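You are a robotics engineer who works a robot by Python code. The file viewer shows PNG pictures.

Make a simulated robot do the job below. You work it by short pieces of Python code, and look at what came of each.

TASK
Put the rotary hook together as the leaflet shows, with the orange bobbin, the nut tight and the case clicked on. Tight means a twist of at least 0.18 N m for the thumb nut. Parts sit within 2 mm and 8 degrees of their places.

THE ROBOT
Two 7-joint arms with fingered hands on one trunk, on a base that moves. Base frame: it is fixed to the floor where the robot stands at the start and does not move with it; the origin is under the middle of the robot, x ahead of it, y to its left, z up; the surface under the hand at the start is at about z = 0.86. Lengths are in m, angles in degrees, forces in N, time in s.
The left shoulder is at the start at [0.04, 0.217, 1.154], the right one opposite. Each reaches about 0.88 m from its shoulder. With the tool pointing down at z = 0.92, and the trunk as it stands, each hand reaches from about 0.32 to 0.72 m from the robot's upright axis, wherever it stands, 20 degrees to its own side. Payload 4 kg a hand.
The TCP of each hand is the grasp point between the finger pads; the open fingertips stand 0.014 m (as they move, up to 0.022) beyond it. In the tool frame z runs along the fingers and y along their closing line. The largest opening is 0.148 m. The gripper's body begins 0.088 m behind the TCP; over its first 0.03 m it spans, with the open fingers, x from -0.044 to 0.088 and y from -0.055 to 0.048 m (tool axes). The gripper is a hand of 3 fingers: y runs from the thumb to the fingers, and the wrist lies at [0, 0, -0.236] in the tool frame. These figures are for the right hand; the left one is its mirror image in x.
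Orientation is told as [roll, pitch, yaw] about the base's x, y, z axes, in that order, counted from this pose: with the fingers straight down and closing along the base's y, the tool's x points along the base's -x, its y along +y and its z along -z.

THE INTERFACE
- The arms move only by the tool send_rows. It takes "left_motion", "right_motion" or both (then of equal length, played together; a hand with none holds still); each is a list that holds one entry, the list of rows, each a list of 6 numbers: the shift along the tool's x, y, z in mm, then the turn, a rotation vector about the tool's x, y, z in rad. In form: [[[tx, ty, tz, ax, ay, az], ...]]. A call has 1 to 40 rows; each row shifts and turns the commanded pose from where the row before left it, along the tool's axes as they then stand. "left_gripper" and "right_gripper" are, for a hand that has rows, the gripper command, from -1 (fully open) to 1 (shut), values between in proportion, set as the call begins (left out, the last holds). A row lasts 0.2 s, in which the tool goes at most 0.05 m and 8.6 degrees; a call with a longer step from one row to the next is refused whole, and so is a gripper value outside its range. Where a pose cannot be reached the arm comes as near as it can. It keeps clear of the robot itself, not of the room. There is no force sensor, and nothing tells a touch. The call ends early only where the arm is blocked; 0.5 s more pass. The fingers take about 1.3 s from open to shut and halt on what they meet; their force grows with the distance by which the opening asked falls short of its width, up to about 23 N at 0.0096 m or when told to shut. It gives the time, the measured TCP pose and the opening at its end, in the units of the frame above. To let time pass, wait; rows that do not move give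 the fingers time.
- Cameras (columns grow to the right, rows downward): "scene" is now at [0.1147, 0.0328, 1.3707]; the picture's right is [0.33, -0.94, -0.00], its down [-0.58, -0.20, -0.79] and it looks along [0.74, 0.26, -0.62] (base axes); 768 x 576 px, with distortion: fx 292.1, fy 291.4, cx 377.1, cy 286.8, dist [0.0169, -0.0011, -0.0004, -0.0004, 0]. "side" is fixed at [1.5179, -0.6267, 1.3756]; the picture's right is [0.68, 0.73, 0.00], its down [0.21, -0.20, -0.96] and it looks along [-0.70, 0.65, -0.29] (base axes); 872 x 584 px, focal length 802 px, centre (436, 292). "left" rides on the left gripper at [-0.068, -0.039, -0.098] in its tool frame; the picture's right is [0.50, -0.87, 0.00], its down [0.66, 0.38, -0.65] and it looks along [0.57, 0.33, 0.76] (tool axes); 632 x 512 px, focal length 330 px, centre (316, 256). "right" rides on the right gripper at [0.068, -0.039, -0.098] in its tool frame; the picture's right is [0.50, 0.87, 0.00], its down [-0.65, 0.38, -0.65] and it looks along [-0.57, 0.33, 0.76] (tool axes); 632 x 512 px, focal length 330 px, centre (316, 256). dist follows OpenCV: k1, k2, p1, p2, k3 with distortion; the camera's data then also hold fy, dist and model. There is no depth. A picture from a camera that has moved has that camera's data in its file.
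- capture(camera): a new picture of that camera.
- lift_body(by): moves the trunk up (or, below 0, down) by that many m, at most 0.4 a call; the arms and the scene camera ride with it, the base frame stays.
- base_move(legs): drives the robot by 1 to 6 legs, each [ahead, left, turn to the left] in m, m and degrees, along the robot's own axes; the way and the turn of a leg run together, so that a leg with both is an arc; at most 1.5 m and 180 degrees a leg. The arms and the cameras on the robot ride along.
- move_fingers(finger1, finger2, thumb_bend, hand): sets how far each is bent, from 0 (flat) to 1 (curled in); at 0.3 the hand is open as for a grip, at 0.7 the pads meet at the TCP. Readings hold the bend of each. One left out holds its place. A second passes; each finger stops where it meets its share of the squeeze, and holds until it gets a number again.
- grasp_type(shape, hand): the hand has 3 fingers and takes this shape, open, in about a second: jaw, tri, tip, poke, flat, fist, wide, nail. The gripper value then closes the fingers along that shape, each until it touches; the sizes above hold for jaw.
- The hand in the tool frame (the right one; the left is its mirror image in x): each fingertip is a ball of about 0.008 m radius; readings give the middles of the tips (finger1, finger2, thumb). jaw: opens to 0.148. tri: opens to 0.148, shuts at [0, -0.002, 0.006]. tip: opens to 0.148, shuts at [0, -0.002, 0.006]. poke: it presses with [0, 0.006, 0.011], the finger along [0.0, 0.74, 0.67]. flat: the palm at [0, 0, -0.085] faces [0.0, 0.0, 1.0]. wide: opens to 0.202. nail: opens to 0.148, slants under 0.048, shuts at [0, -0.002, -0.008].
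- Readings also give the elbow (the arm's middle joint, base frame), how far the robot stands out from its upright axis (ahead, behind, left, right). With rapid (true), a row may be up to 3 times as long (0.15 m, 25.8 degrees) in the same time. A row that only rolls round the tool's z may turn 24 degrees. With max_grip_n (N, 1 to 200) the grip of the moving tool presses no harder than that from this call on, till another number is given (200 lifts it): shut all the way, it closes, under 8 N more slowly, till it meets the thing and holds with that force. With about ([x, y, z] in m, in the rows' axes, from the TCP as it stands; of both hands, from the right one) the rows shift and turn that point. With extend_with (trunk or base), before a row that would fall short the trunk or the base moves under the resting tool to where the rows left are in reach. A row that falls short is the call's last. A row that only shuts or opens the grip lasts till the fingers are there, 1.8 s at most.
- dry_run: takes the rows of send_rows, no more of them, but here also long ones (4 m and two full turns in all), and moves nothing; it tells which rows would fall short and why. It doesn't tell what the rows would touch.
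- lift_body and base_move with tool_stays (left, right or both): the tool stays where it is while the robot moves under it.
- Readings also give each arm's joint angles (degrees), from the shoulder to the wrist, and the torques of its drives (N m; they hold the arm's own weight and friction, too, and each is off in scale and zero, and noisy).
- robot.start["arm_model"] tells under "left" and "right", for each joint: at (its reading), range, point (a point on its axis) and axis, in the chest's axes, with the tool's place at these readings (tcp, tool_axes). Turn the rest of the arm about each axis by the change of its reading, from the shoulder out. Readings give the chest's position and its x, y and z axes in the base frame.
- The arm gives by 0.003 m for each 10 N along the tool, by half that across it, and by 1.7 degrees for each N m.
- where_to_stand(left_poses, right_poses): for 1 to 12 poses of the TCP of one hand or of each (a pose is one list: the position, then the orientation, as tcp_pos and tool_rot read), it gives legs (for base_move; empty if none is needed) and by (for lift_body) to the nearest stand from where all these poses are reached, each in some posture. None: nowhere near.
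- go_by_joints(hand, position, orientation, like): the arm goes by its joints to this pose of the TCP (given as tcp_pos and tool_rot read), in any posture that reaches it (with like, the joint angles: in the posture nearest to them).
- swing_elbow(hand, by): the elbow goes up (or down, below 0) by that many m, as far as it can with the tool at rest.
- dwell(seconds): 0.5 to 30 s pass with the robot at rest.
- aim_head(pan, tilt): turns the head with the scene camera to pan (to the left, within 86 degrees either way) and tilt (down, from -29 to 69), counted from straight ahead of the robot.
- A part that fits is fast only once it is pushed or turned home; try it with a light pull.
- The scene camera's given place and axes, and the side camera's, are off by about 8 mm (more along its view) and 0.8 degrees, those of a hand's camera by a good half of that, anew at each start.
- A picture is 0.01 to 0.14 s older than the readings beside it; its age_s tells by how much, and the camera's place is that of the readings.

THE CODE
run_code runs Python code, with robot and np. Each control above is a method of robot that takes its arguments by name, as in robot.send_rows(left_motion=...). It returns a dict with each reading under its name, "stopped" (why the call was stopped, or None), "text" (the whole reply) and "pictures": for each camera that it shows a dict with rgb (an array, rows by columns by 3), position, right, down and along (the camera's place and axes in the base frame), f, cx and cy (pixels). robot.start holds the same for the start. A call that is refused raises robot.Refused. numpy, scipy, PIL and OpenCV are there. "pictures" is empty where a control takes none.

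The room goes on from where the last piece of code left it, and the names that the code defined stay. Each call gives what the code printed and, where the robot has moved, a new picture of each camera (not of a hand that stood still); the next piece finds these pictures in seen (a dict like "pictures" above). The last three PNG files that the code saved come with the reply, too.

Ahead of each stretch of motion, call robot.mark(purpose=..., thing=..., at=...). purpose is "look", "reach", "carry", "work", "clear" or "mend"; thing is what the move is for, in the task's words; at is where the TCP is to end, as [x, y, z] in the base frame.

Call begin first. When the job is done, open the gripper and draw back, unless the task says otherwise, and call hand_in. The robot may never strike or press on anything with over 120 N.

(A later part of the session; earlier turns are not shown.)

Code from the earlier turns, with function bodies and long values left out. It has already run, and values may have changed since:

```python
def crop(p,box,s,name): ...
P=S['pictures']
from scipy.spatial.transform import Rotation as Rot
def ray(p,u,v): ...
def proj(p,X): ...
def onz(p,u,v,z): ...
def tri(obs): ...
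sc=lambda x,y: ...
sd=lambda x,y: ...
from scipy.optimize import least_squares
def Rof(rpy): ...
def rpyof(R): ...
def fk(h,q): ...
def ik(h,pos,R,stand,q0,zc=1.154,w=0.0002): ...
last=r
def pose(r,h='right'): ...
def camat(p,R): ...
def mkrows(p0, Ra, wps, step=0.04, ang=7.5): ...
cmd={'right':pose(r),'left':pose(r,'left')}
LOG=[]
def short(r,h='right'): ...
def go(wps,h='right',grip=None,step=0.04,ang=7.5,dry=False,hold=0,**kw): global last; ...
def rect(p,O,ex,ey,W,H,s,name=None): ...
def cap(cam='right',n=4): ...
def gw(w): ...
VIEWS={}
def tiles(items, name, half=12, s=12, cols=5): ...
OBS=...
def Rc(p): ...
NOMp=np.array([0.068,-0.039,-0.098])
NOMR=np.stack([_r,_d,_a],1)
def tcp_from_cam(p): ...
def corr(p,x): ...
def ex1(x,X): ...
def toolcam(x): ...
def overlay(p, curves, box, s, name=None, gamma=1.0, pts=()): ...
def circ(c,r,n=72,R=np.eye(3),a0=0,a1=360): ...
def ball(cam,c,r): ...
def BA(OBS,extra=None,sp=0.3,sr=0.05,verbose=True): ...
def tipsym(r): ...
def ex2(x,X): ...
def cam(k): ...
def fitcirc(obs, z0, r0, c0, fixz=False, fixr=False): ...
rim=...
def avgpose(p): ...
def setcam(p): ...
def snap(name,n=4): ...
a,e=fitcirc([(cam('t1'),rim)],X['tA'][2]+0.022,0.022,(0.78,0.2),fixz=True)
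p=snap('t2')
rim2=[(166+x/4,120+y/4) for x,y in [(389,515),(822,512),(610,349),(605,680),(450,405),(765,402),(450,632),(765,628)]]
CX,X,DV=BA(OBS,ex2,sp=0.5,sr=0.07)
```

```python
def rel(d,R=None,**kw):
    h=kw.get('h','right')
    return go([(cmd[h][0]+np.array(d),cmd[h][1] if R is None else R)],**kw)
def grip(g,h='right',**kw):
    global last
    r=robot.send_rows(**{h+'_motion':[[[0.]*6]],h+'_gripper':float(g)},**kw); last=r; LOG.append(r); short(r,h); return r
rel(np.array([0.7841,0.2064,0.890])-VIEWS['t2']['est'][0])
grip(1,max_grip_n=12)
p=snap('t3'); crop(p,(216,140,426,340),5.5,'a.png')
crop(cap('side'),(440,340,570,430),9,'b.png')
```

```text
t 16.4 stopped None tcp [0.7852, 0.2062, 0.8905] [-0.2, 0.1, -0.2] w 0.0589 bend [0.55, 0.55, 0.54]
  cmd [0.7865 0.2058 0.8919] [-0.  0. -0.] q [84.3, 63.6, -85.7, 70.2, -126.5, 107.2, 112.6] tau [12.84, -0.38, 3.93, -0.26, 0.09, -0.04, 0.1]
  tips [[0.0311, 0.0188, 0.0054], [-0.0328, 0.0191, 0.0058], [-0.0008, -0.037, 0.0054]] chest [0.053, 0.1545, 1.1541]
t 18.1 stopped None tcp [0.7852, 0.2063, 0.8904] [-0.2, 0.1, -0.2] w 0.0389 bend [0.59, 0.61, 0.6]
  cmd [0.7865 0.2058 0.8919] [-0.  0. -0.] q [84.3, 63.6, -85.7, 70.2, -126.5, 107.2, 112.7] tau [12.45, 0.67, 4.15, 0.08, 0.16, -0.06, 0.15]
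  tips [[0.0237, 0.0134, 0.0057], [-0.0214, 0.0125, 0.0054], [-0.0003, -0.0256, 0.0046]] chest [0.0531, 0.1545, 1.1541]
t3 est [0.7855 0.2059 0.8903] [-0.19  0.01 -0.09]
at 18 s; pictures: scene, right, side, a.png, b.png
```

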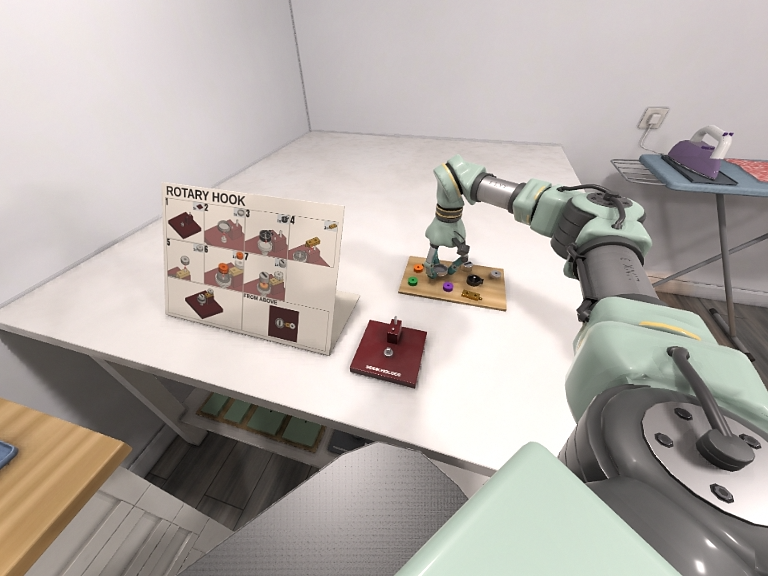

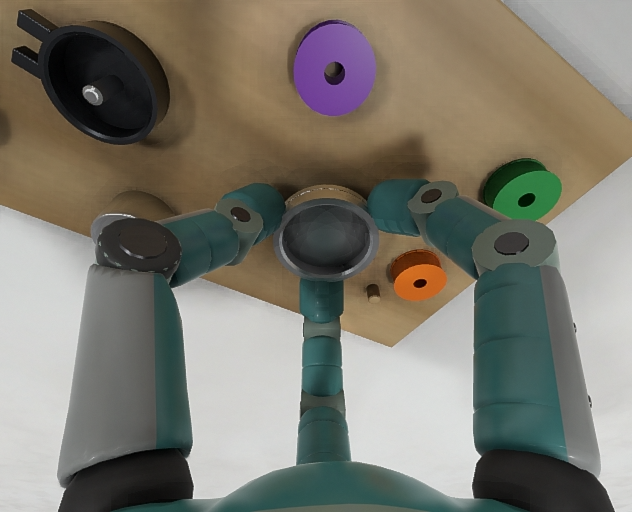

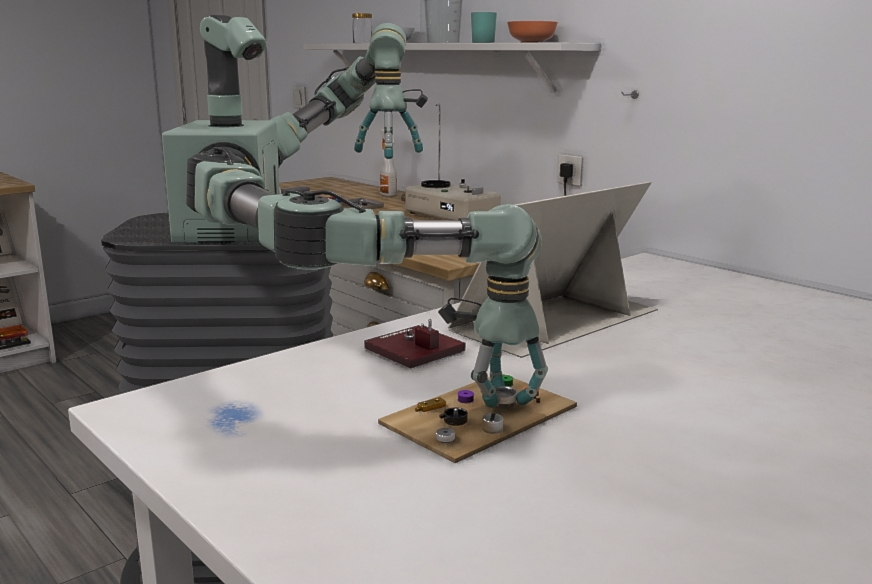

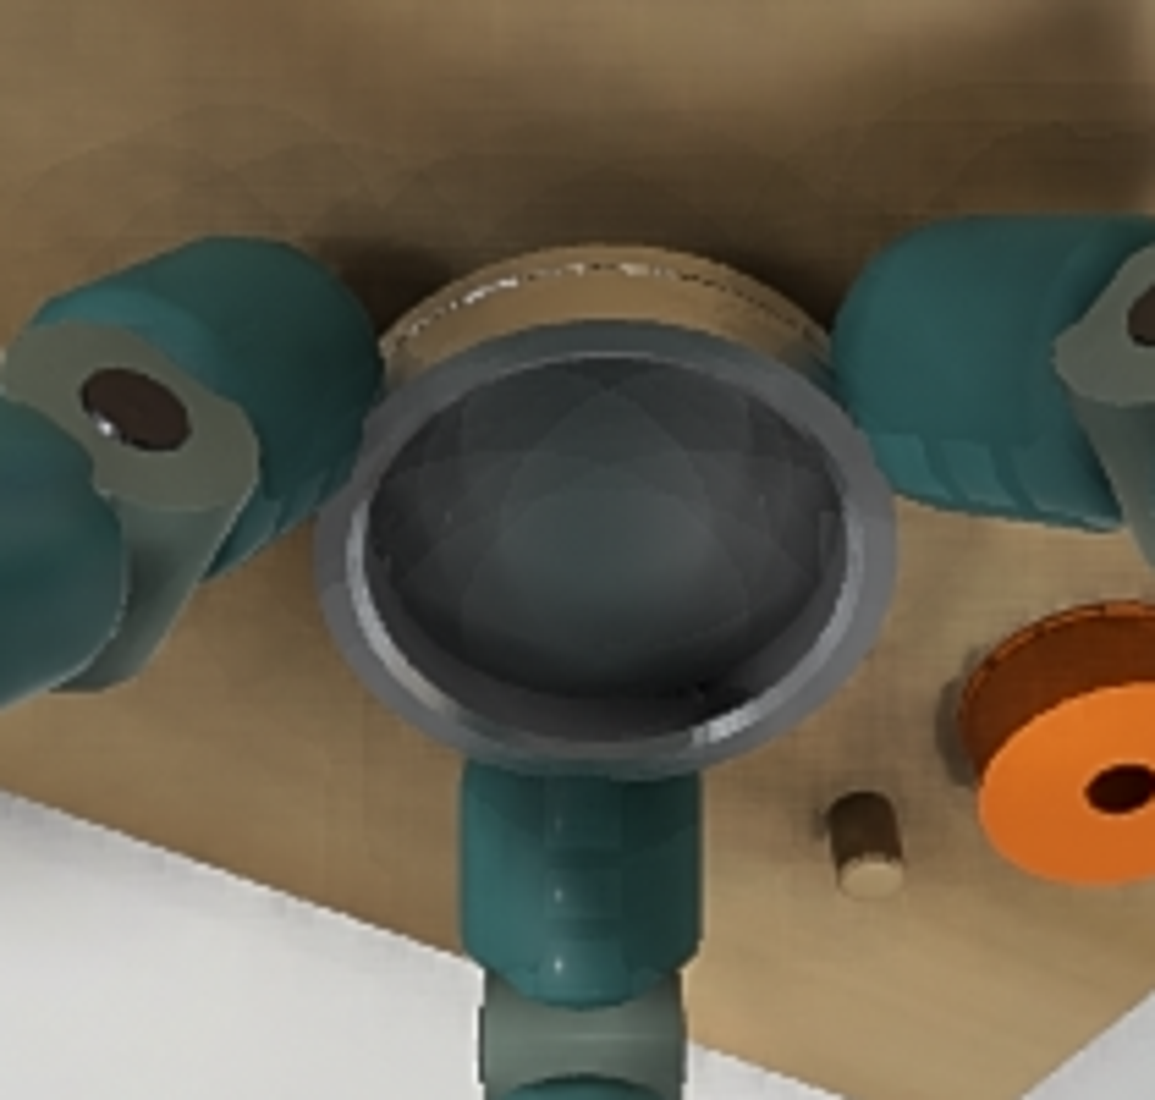

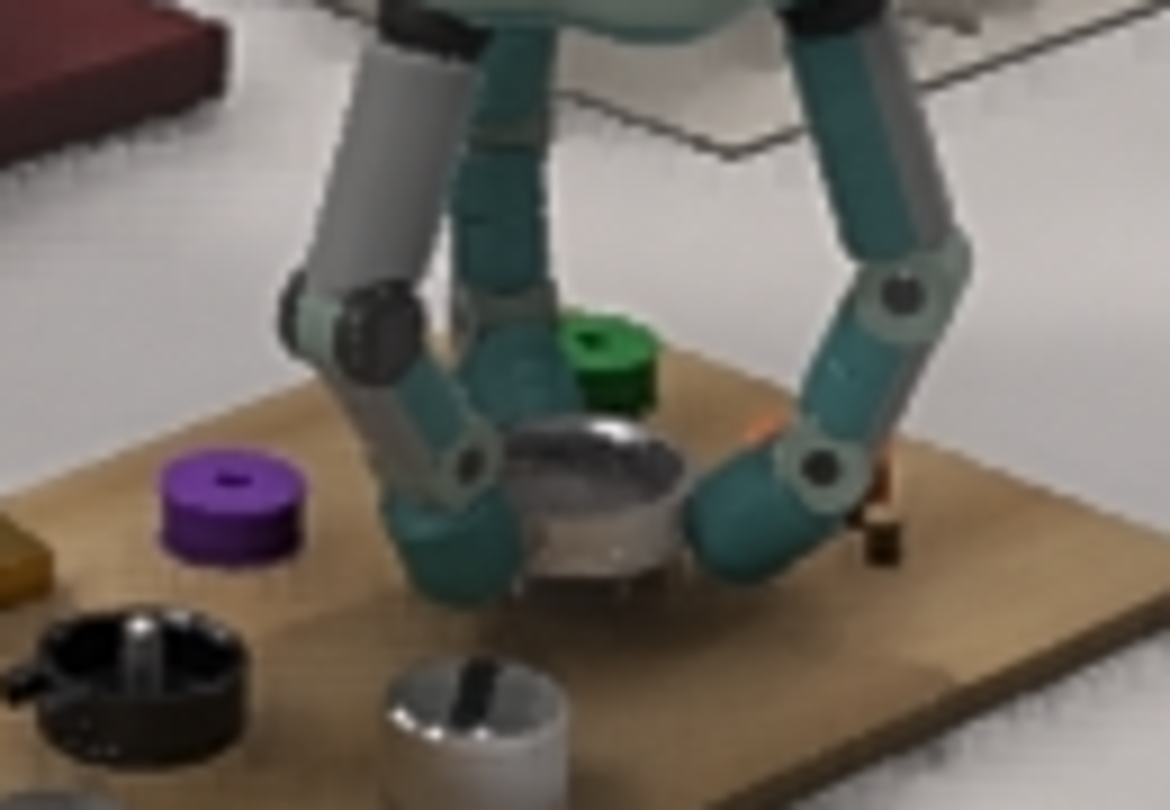

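```python
robot.mark(purpose="carry",thing="hook cup",at=[0.492,0.275,0.91])
c0=cmd['right'][0]
go([(c0+[0,0,0.02],cmd['right'][1],0.01),(c0+[0,0,0.075],cmd['right'][1],0.03)])
p=snap('t4'); crop(p,(216,90,426,300),5.5,'a.png')
crop(cap('side'),(440,300,570,430),9,'b.png')
crop(cap('scene'),(400,220,510,310),10,'c.png')
```

```text
t 19.5 stopped None tcp [0.7861, 0.207, 0.9657] [-0.2, 0.0, -0.2] w 0.0247 bend [0.71, 0.71, 0.64]
  cmd [0.7865 0.2058 0.9669] [-0.  0.  0.] q [95.3, 63.2, -88.6, 69.6, -130.4, 118.9, 106.5] tau [12.88, -2.96, 3.53, -0.45, 0.09, -0.03, 0.11]
  tips [[0.0089, 0.0064, 0.0006], [-0.0088, 0.0054, 0.0011], [-0.0005, -0.0137, 0.0018]] chest [0.0529, 0.1545, 1.1541]
t4 est [0.7849 0.2071 0.9654] [-0.17  0.   -0.1 ]
at 20 s; pictures: scene, right, side, a.png, b.png, c.png
```

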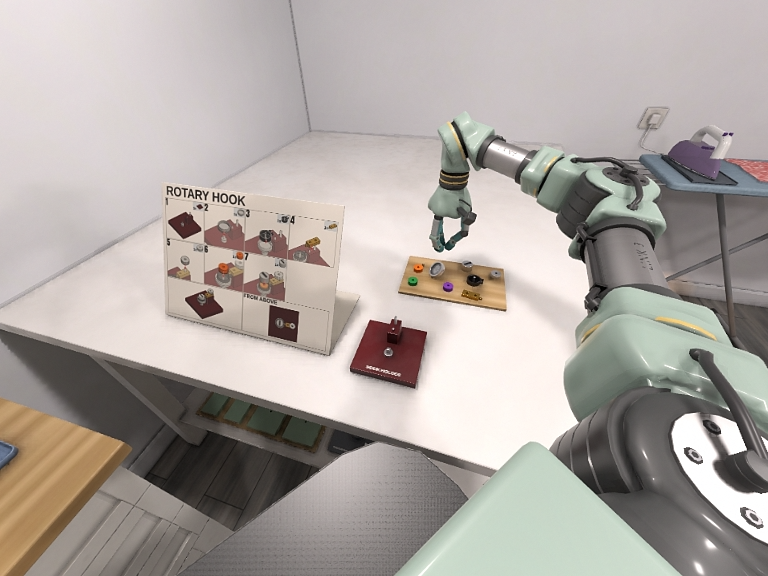

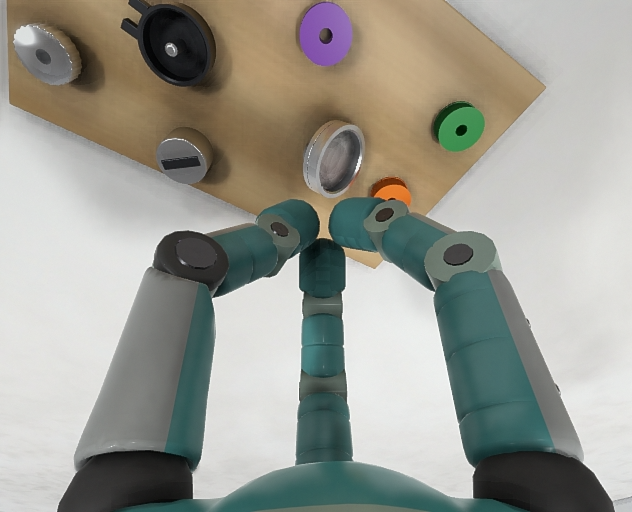

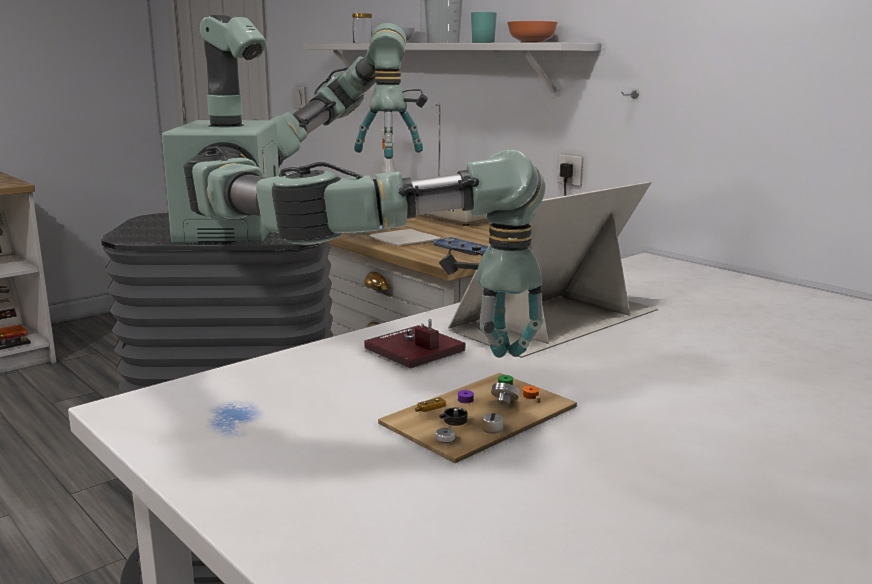

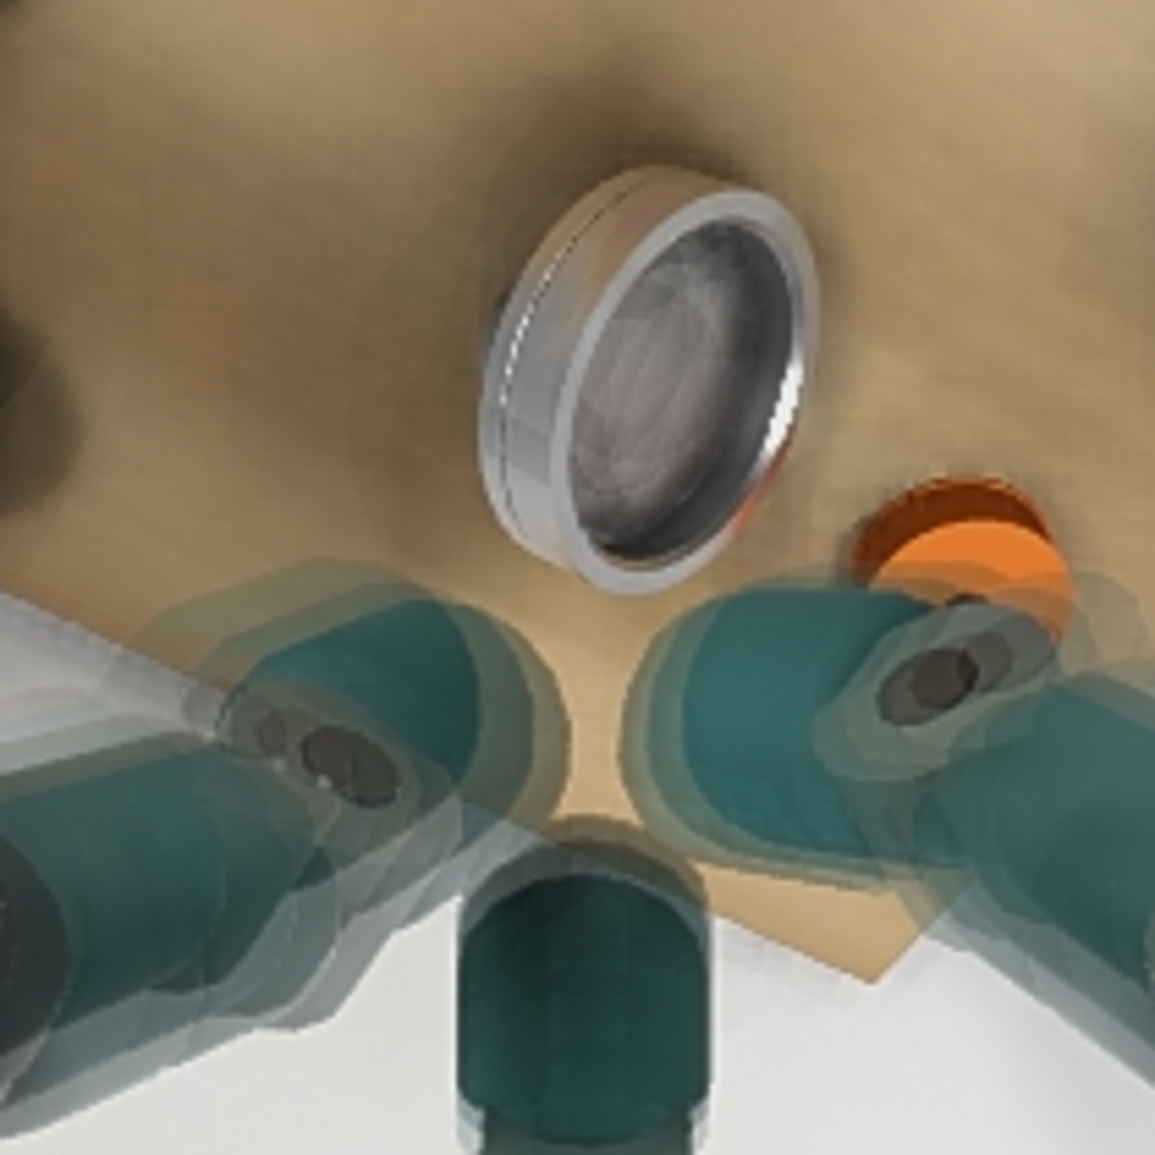

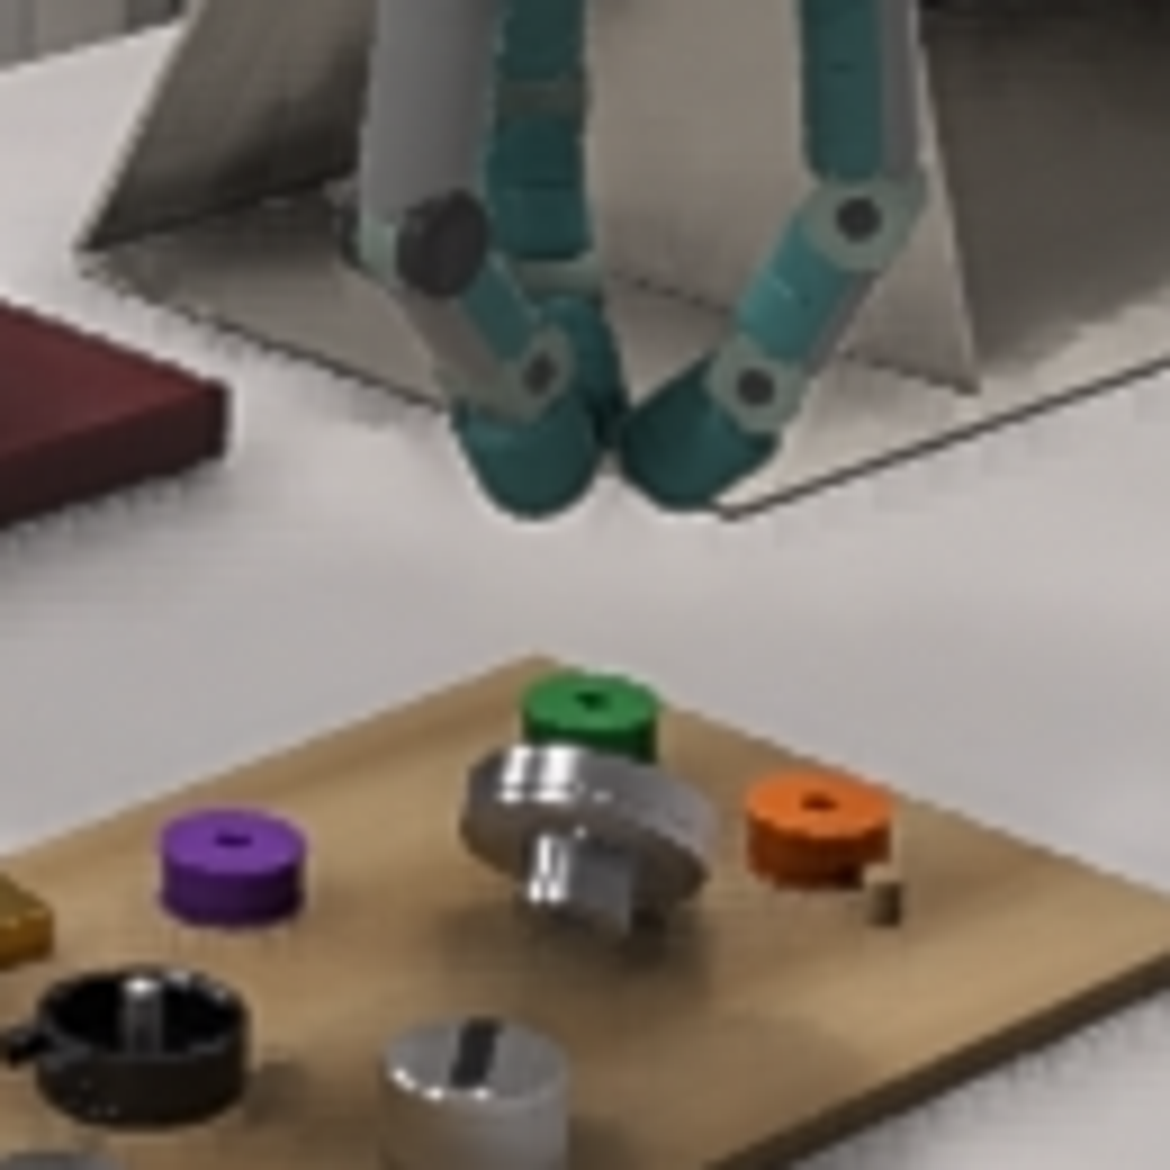

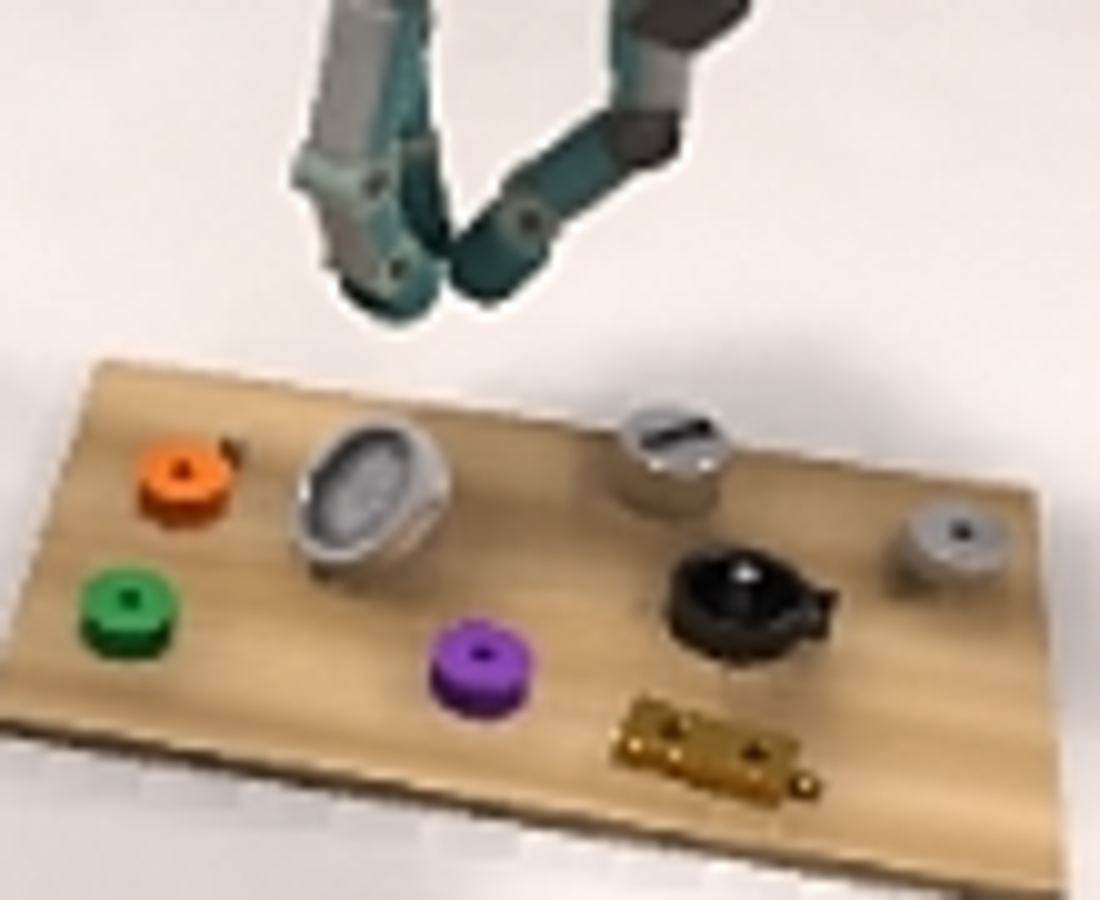

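```python
rr=robot.capture(camera='right'); print(rr['text'])
p=snap('t4',6)
OBS['t4']={'tA':(545.7,88),'tB':(375,268.7),'tC':(9.5,103),'purple':(325.8,36),'green':(461.3,130.5),'nut':(43,57),'bpin':(171,50)}
tiles([(VIEWS['t4'],*uv,n) for n,uv in OBS['t4'].items()],'a.png',half=16,s=9)
crop(p,(285,105,385,205),12,'b.png')
VIEWS['s4']=cap('side',8)
overlay(cam('s4'),[(ball(cam('s4'),p['est'][0]+p['est'][1]@t,0.008),'yellow') for t in np.array(rr['right_fingertips'])]+[(circ([0.7841,0.2064,0.865],0.009),'red')],(470,325,550,415),13,'c.png',0.7);
```

```text
taken
t4 est [0.7849 0.2071 0.9654] [-0.17  0.   -0.1 ]
Traceback (most recent call last):
  File "code23", line 8, in <module>
    overlay(cam('s4'),[(ball(cam('s4'),p['est'][0]+p['est'][1]@t,0.008),'yellow') for t in np.array(rr['right_fingertips'])]+[(circ([0.7841,0.2064,0.865],0.009),'red')],(470,325,550,415),13,'c.png',0.7);
                                                                                                    ~~^^^^^^^^^^^^^^^^^^^^
KeyError: 'right_fingertips'
at 20 s; pictures: a.png, b.png
```

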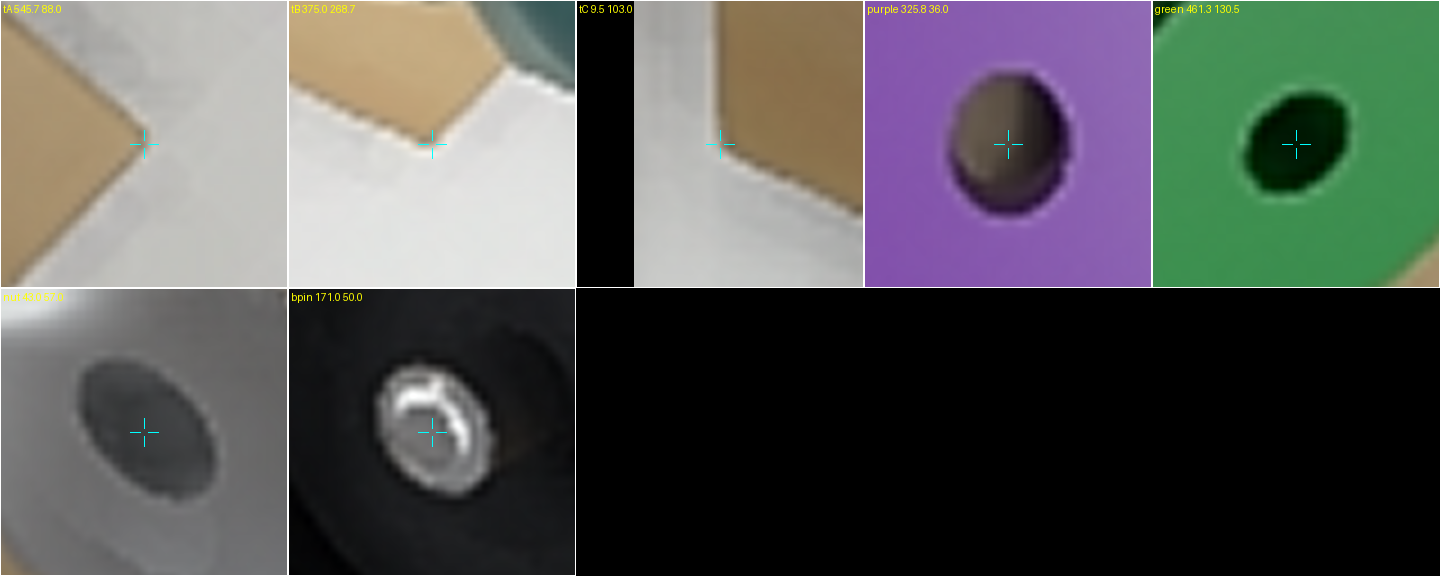

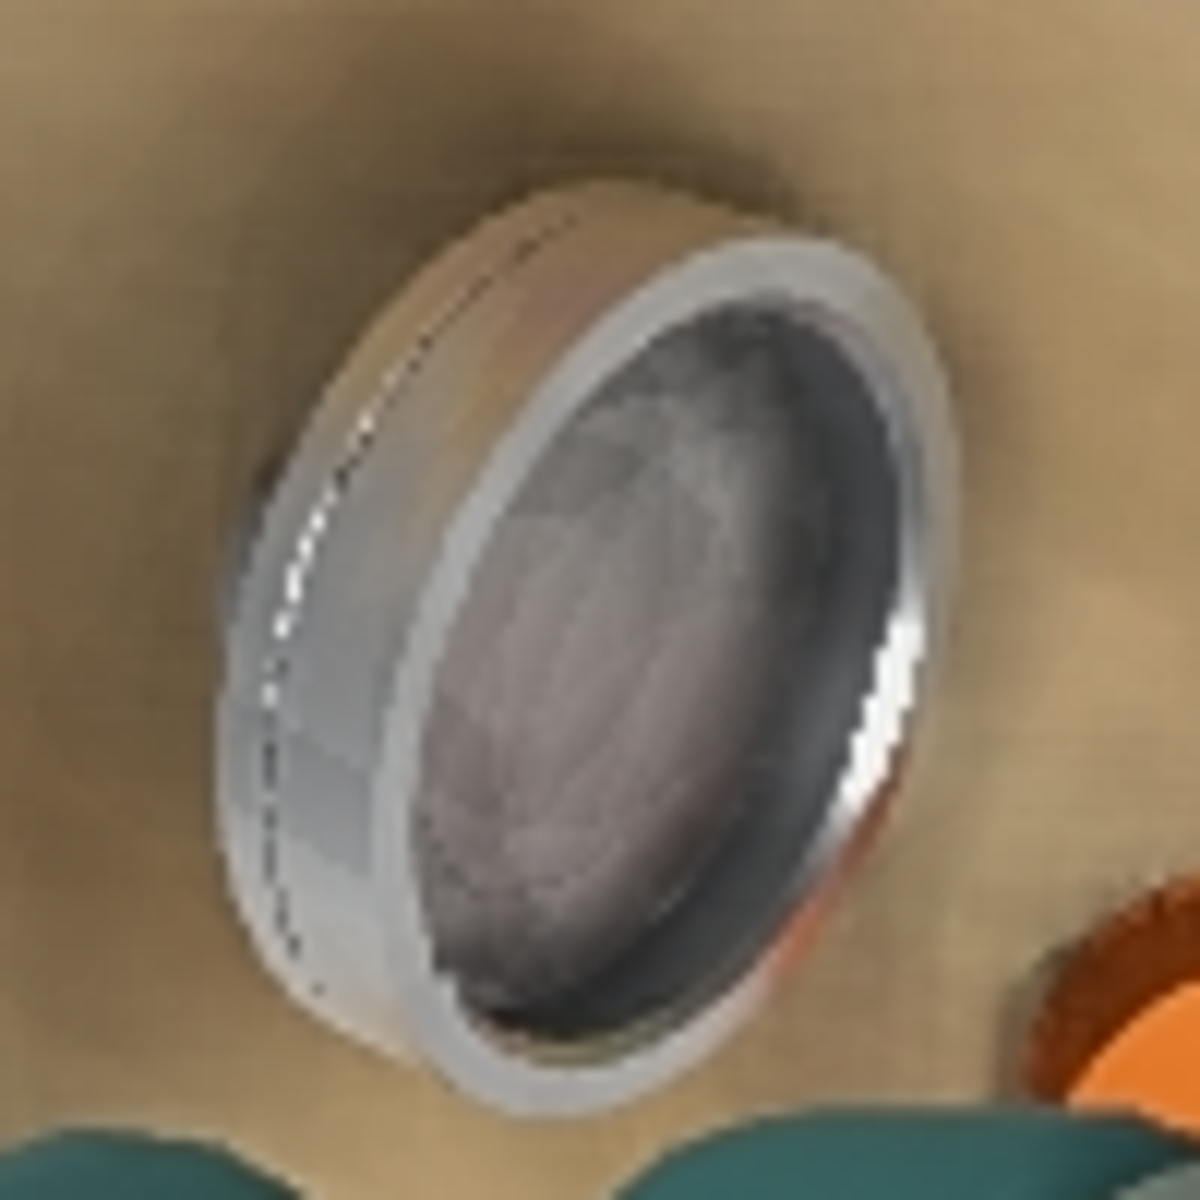

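```python
OBS['t4']={'tA':(546,87.5),'tB':(375,269),'tC':(9.4,103.2),'purple':(325.8,36),'green':(461.3,130.4),'nut':(43.3,56.8),'bpin':(171,50)}
CX,X,DV=BA(OBS,ex2,sp=0.5,sr=0.07,verbose=False); print(CX,DV['t4'])
def Rtilt(t,az): 
    a=np.radians(az); return Rot.from_rotvec(np.radians(t)*np.array([-np.sin(a),np.cos(a),0])).as_matrix()
def fit3(obs,r,c0,t0,az0):
    def f(a):
        R=Rtilt(a[3],a[4]); n=R[:,2]; c=a[:3]/1000; out=[]
        for cm,pts,rr_,h in obs:
            for u,v in pts:
                o,d=ray(cm,u,v); cc=c+n*h; x=o+d*((cc-o)@n)/(d@n); out.append((np.linalg.norm(x-cc)-rr_)*1000)
        return out
    s=least_squares(f,np.r_[np.array(c0)*1000,t0,az0]); return s.x,np.round(s.fun,2)
rim4=[(285+x/12,105+y/12) for x,y in [(790,236),(900,305),(960,480),(935,670),(860,870),(730,1040),(565,1117),(430,1050),(372,850),(400,650),(500,450),(640,295)]]
a,e=fit3([(cam('t4'),rim4,0.021,0)],0.021,(0.778,0.222,0.885),45,120); print(a,e)
def hookwire(c,R):
    n=R[:,2]; return [(circ(c,0.021,R=R),'yellow'),(circ(c-n*0.0105,0.021,R=R),'cyan'),(circ(c-n*0.0225,0.009,R=R),'red'),(circ(c-n*0.0105,0.009,R=R),'red')]
HC,HR=a[:3]/1000,Rtilt(a[3],a[4]); W=hookwire(HC,HR)
print([w[0][:,2].min() for w in W],HC-HR[:,2]*0.0225)
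overlay(cam('t4'),W+[(circ([0.7841,0.2064,0.865],0.009),'lime')],(285,105,385,205),9,'a.png',0.7)
overlay(cam('s4'),W+[(circ([0.7841,0.2064,0.865],0.009),'lime')]+[(ball(cam('s4'),p['est'][0]+p['est'][1]@t,0.008),'yellow') for t in tipsym(0.0105)],(470,325,550,415),13,'b.png',0.7)
VIEWS['c4']=cap('scene',8); crop(VIEWS['c4'],(415,250,460,290),22,'c.png')
```

```text
[-3.4411 -0.5746 -4.464   0.2689  0.2454  0.0624] [ 0.0612 -0.0392 -0.1496  0.0115  0.018  -0.0219]
[779.1775 218.0407 888.418   45.4101 119.5837] [ 0.23 -0.11  0.19 -0.27  0.02  0.18 -0.05 -0.18  0.08  0.28 -0.26 -0.14]
[np.float64(0.8734632784892347), np.float64(0.8660919959083632), np.float64(0.8662132523193496), np.float64(0.8746375752689172)] [0.7871 0.2041 0.8726]
at 20 s; pictures: a.png, b.png, c.png
```

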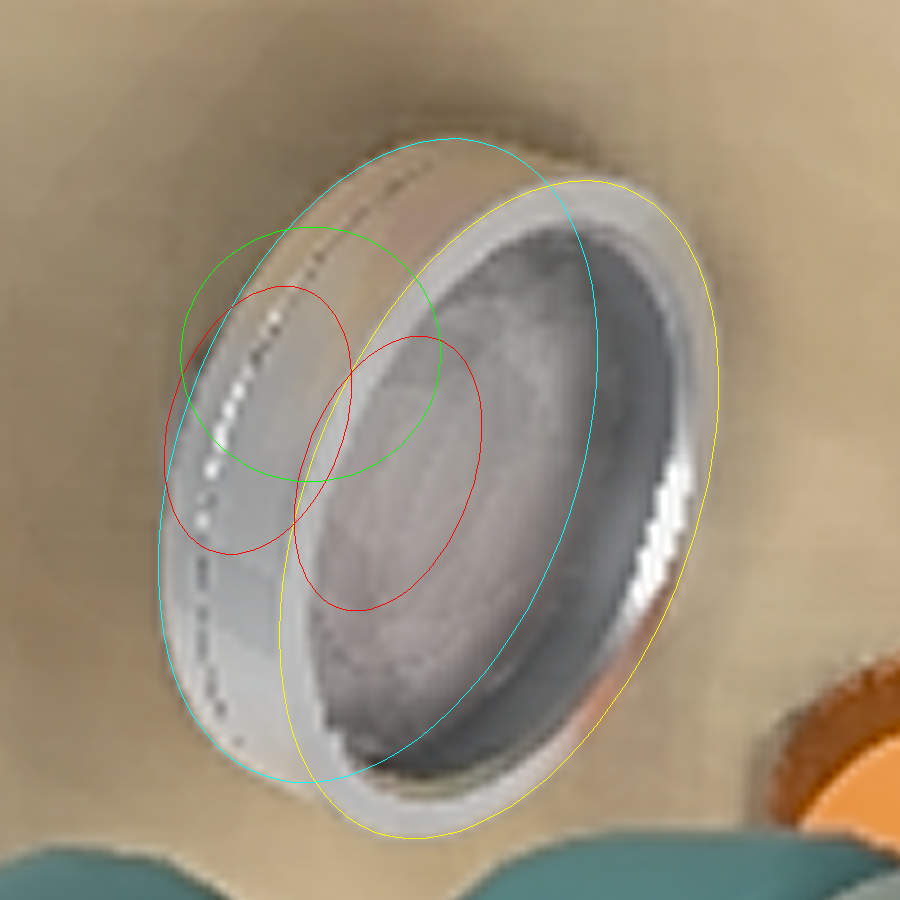

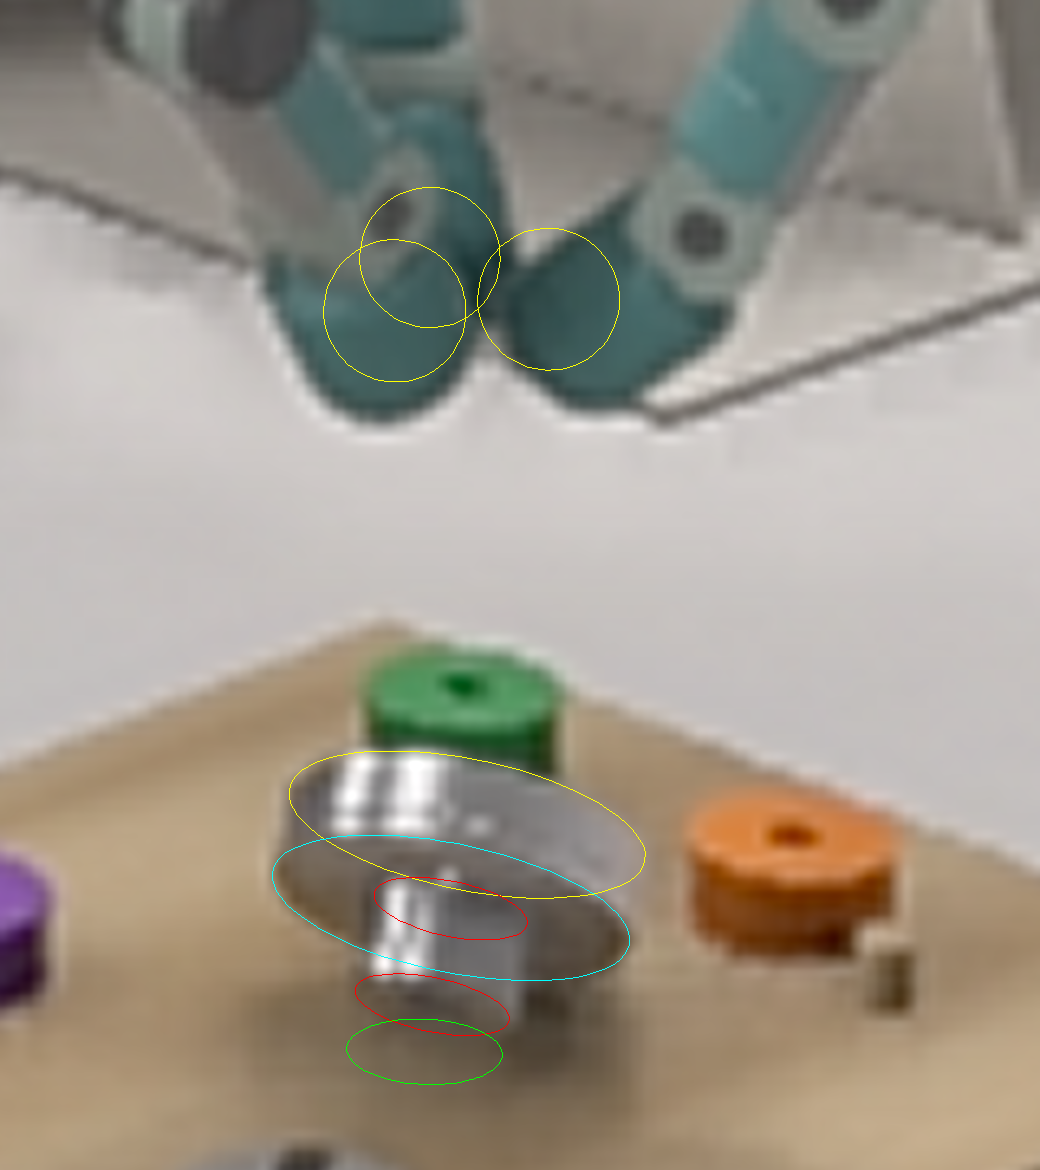

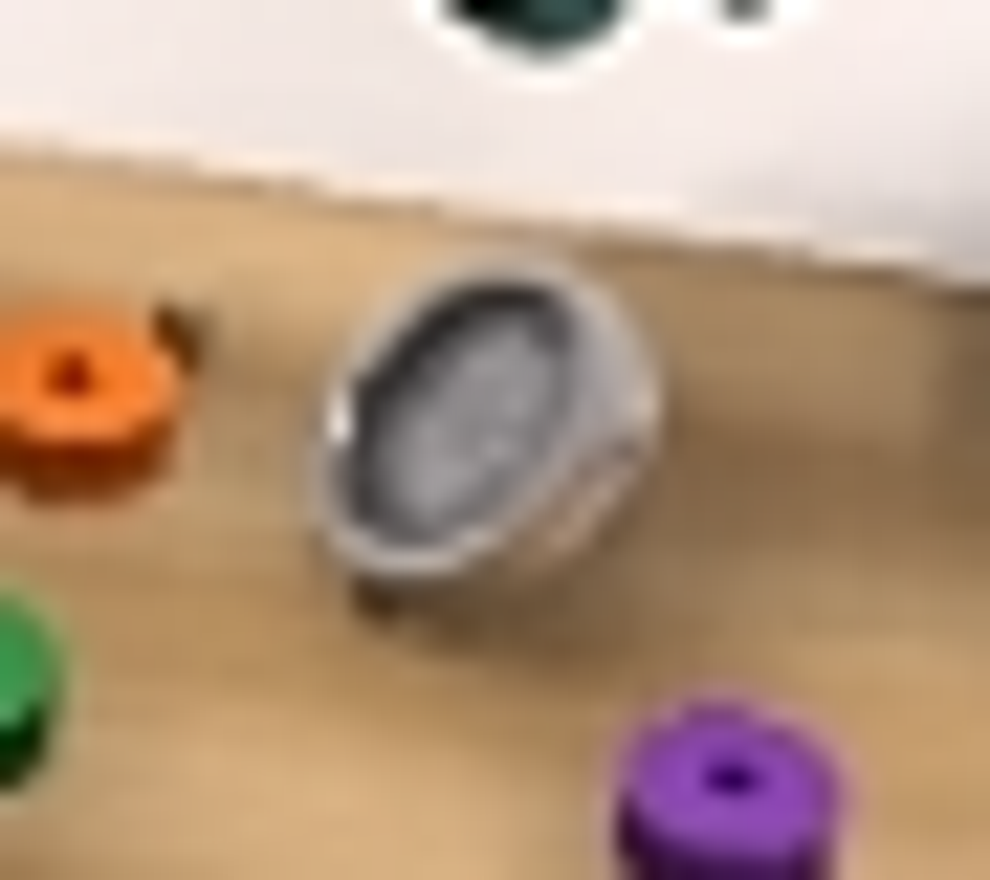

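```python
r=robot.dwell(seconds=0.5); last=r; print(r['text'])
p=snap('t4b',4); T=np.array(r['right_fingertips'])
overlay(cam('s4'),[(ball(cam('s4'),p['est'][0]+p['est'][1]@t,0.008),'yellow') for t in T]+[(p['est'][0]+np.array([[0,0,0],[0,0,0.088]]),'red'),(circ(p['est'][0]+[0,0,0.088],0.03),'red')],(470,260,550,370),10,'a.png',0.7)
tc=toolcam(CX); tc['rgb']=p['rgb']
overlay(tc,[(ball(tc,t,0.008),'yellow') for t in T],(220,170,430,320),6,'b.png',0.6)
tc['rgb']=VIEWS['t3']['rgb']
overlay(tc,[(ball(tc,t,0.008),'yellow') for t in VIEWS['t3']['tips']],(200,160,460,340),5,'c.png',0.6)
cs=VIEWS['c4']
L={'orange':(418.2,267),'green':(412.9,280),'purple':(448.3,285.4),'nut':(496.2,273.2),'tB':(410.2,256),'tC':(503.7,269.2)}
s=least_squares(lambda x:np.r_[(proj(corr(cs,x),np.array([X[n] for n in L]))-np.array(list(L.values()))).ravel()/0.3,x[:3]/8,x[3:]/0.8],np.zeros(6)); CSX=s.x; print(s.x,s.fun)
for z in (0.865,0.87): print(onz(corr(cs,CSX),415+375/22,250+600/22,z),onz(corr(cs,CSX),415+180/22,250+335/22,z))
```

```text
time: 20.7
left_tcp_pos: [0.0416, 0.6031, 1.1547]
left_tool_rot: [-0.1, 0.1, 50.3]
left_grip_width: 0.1477
left_shape: jaw
left_bend: [0.3, 0.3, 0.3]
left_fingertips: [[-0.0711, 0.0407, 0.0055], [0.0717, 0.0414, 0.0057], [0.0, -0.0822, 0.0056]]
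left_joint angles: [120.8, 59.5, -79.7, 118.2, -117.6, 149.0, -83.7]
left_joint torques: [11.14, -5.2, 3.38, -2.84, 0.05, -0.02, -0.03]
left_elbow: [-0.2078, 0.6483, 1.269]
right_tcp_pos: [0.7862, 0.2069, 0.9654]
right_tool_rot: [-0.2, 0.1, -0.2]
right_grip_width: 0.0
right_shape: jaw
right_bend: [0.69, 0.7, 0.7]
right_fingertips: [[0.007, 0.0042, 0.0072], [-0.0063, 0.004, 0.0068], [0.0008, -0.0067, 0.0078]]
right_joint angles: [95.2, 63.2, -88.6, 69.6, -130.4, 118.9, 106.5]
right_joint torques: [12.74, -2.88, 3.8, 0.12, 0.1, -0.07, 0.16]
right_elbow: [0.6029, -0.0099, 1.1737]
trunk travel left (down, up): [-0.325, 0.181]
robot x, y, heading: [0.0494, 0.1532, 50.2]
stands out: [0.572, 0.276, 0.585, 0.604]
chest position: [0.053, 0.1545, 1.1541]
chest axes: [[0.6386, 0.7695, -0.0038], [-0.7695, 0.6386, 0.0006], [0.0029, 0.0025, 1.0]]
head pan, tilt: [-35.0, 41.9]
t4b est [0.785  0.2071 0.9652] [-0.17  0.05 -0.1 ]
[-2.3811 -0.2431 -3.6183  0.5841 -0.9298  0.6602] [ 0.706   0.2899  0.0075 -0.5046 -0.0212  0.4253  0.103   0.2934 -0.8021 -0.4293 -0.0841 -0.1285 -0.2976 -0.0304 -0.4523  0.7302 -1.1622  0.8252]
[0.7694 0.224  0.865 ] [0.8164 0.2551 0.865 ]
[0.7633 0.2237 0.87  ] [0.8098 0.2545 0.87  ]
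at 21 s; pictures: scene, right, side, a.png, b.png, c.png
```

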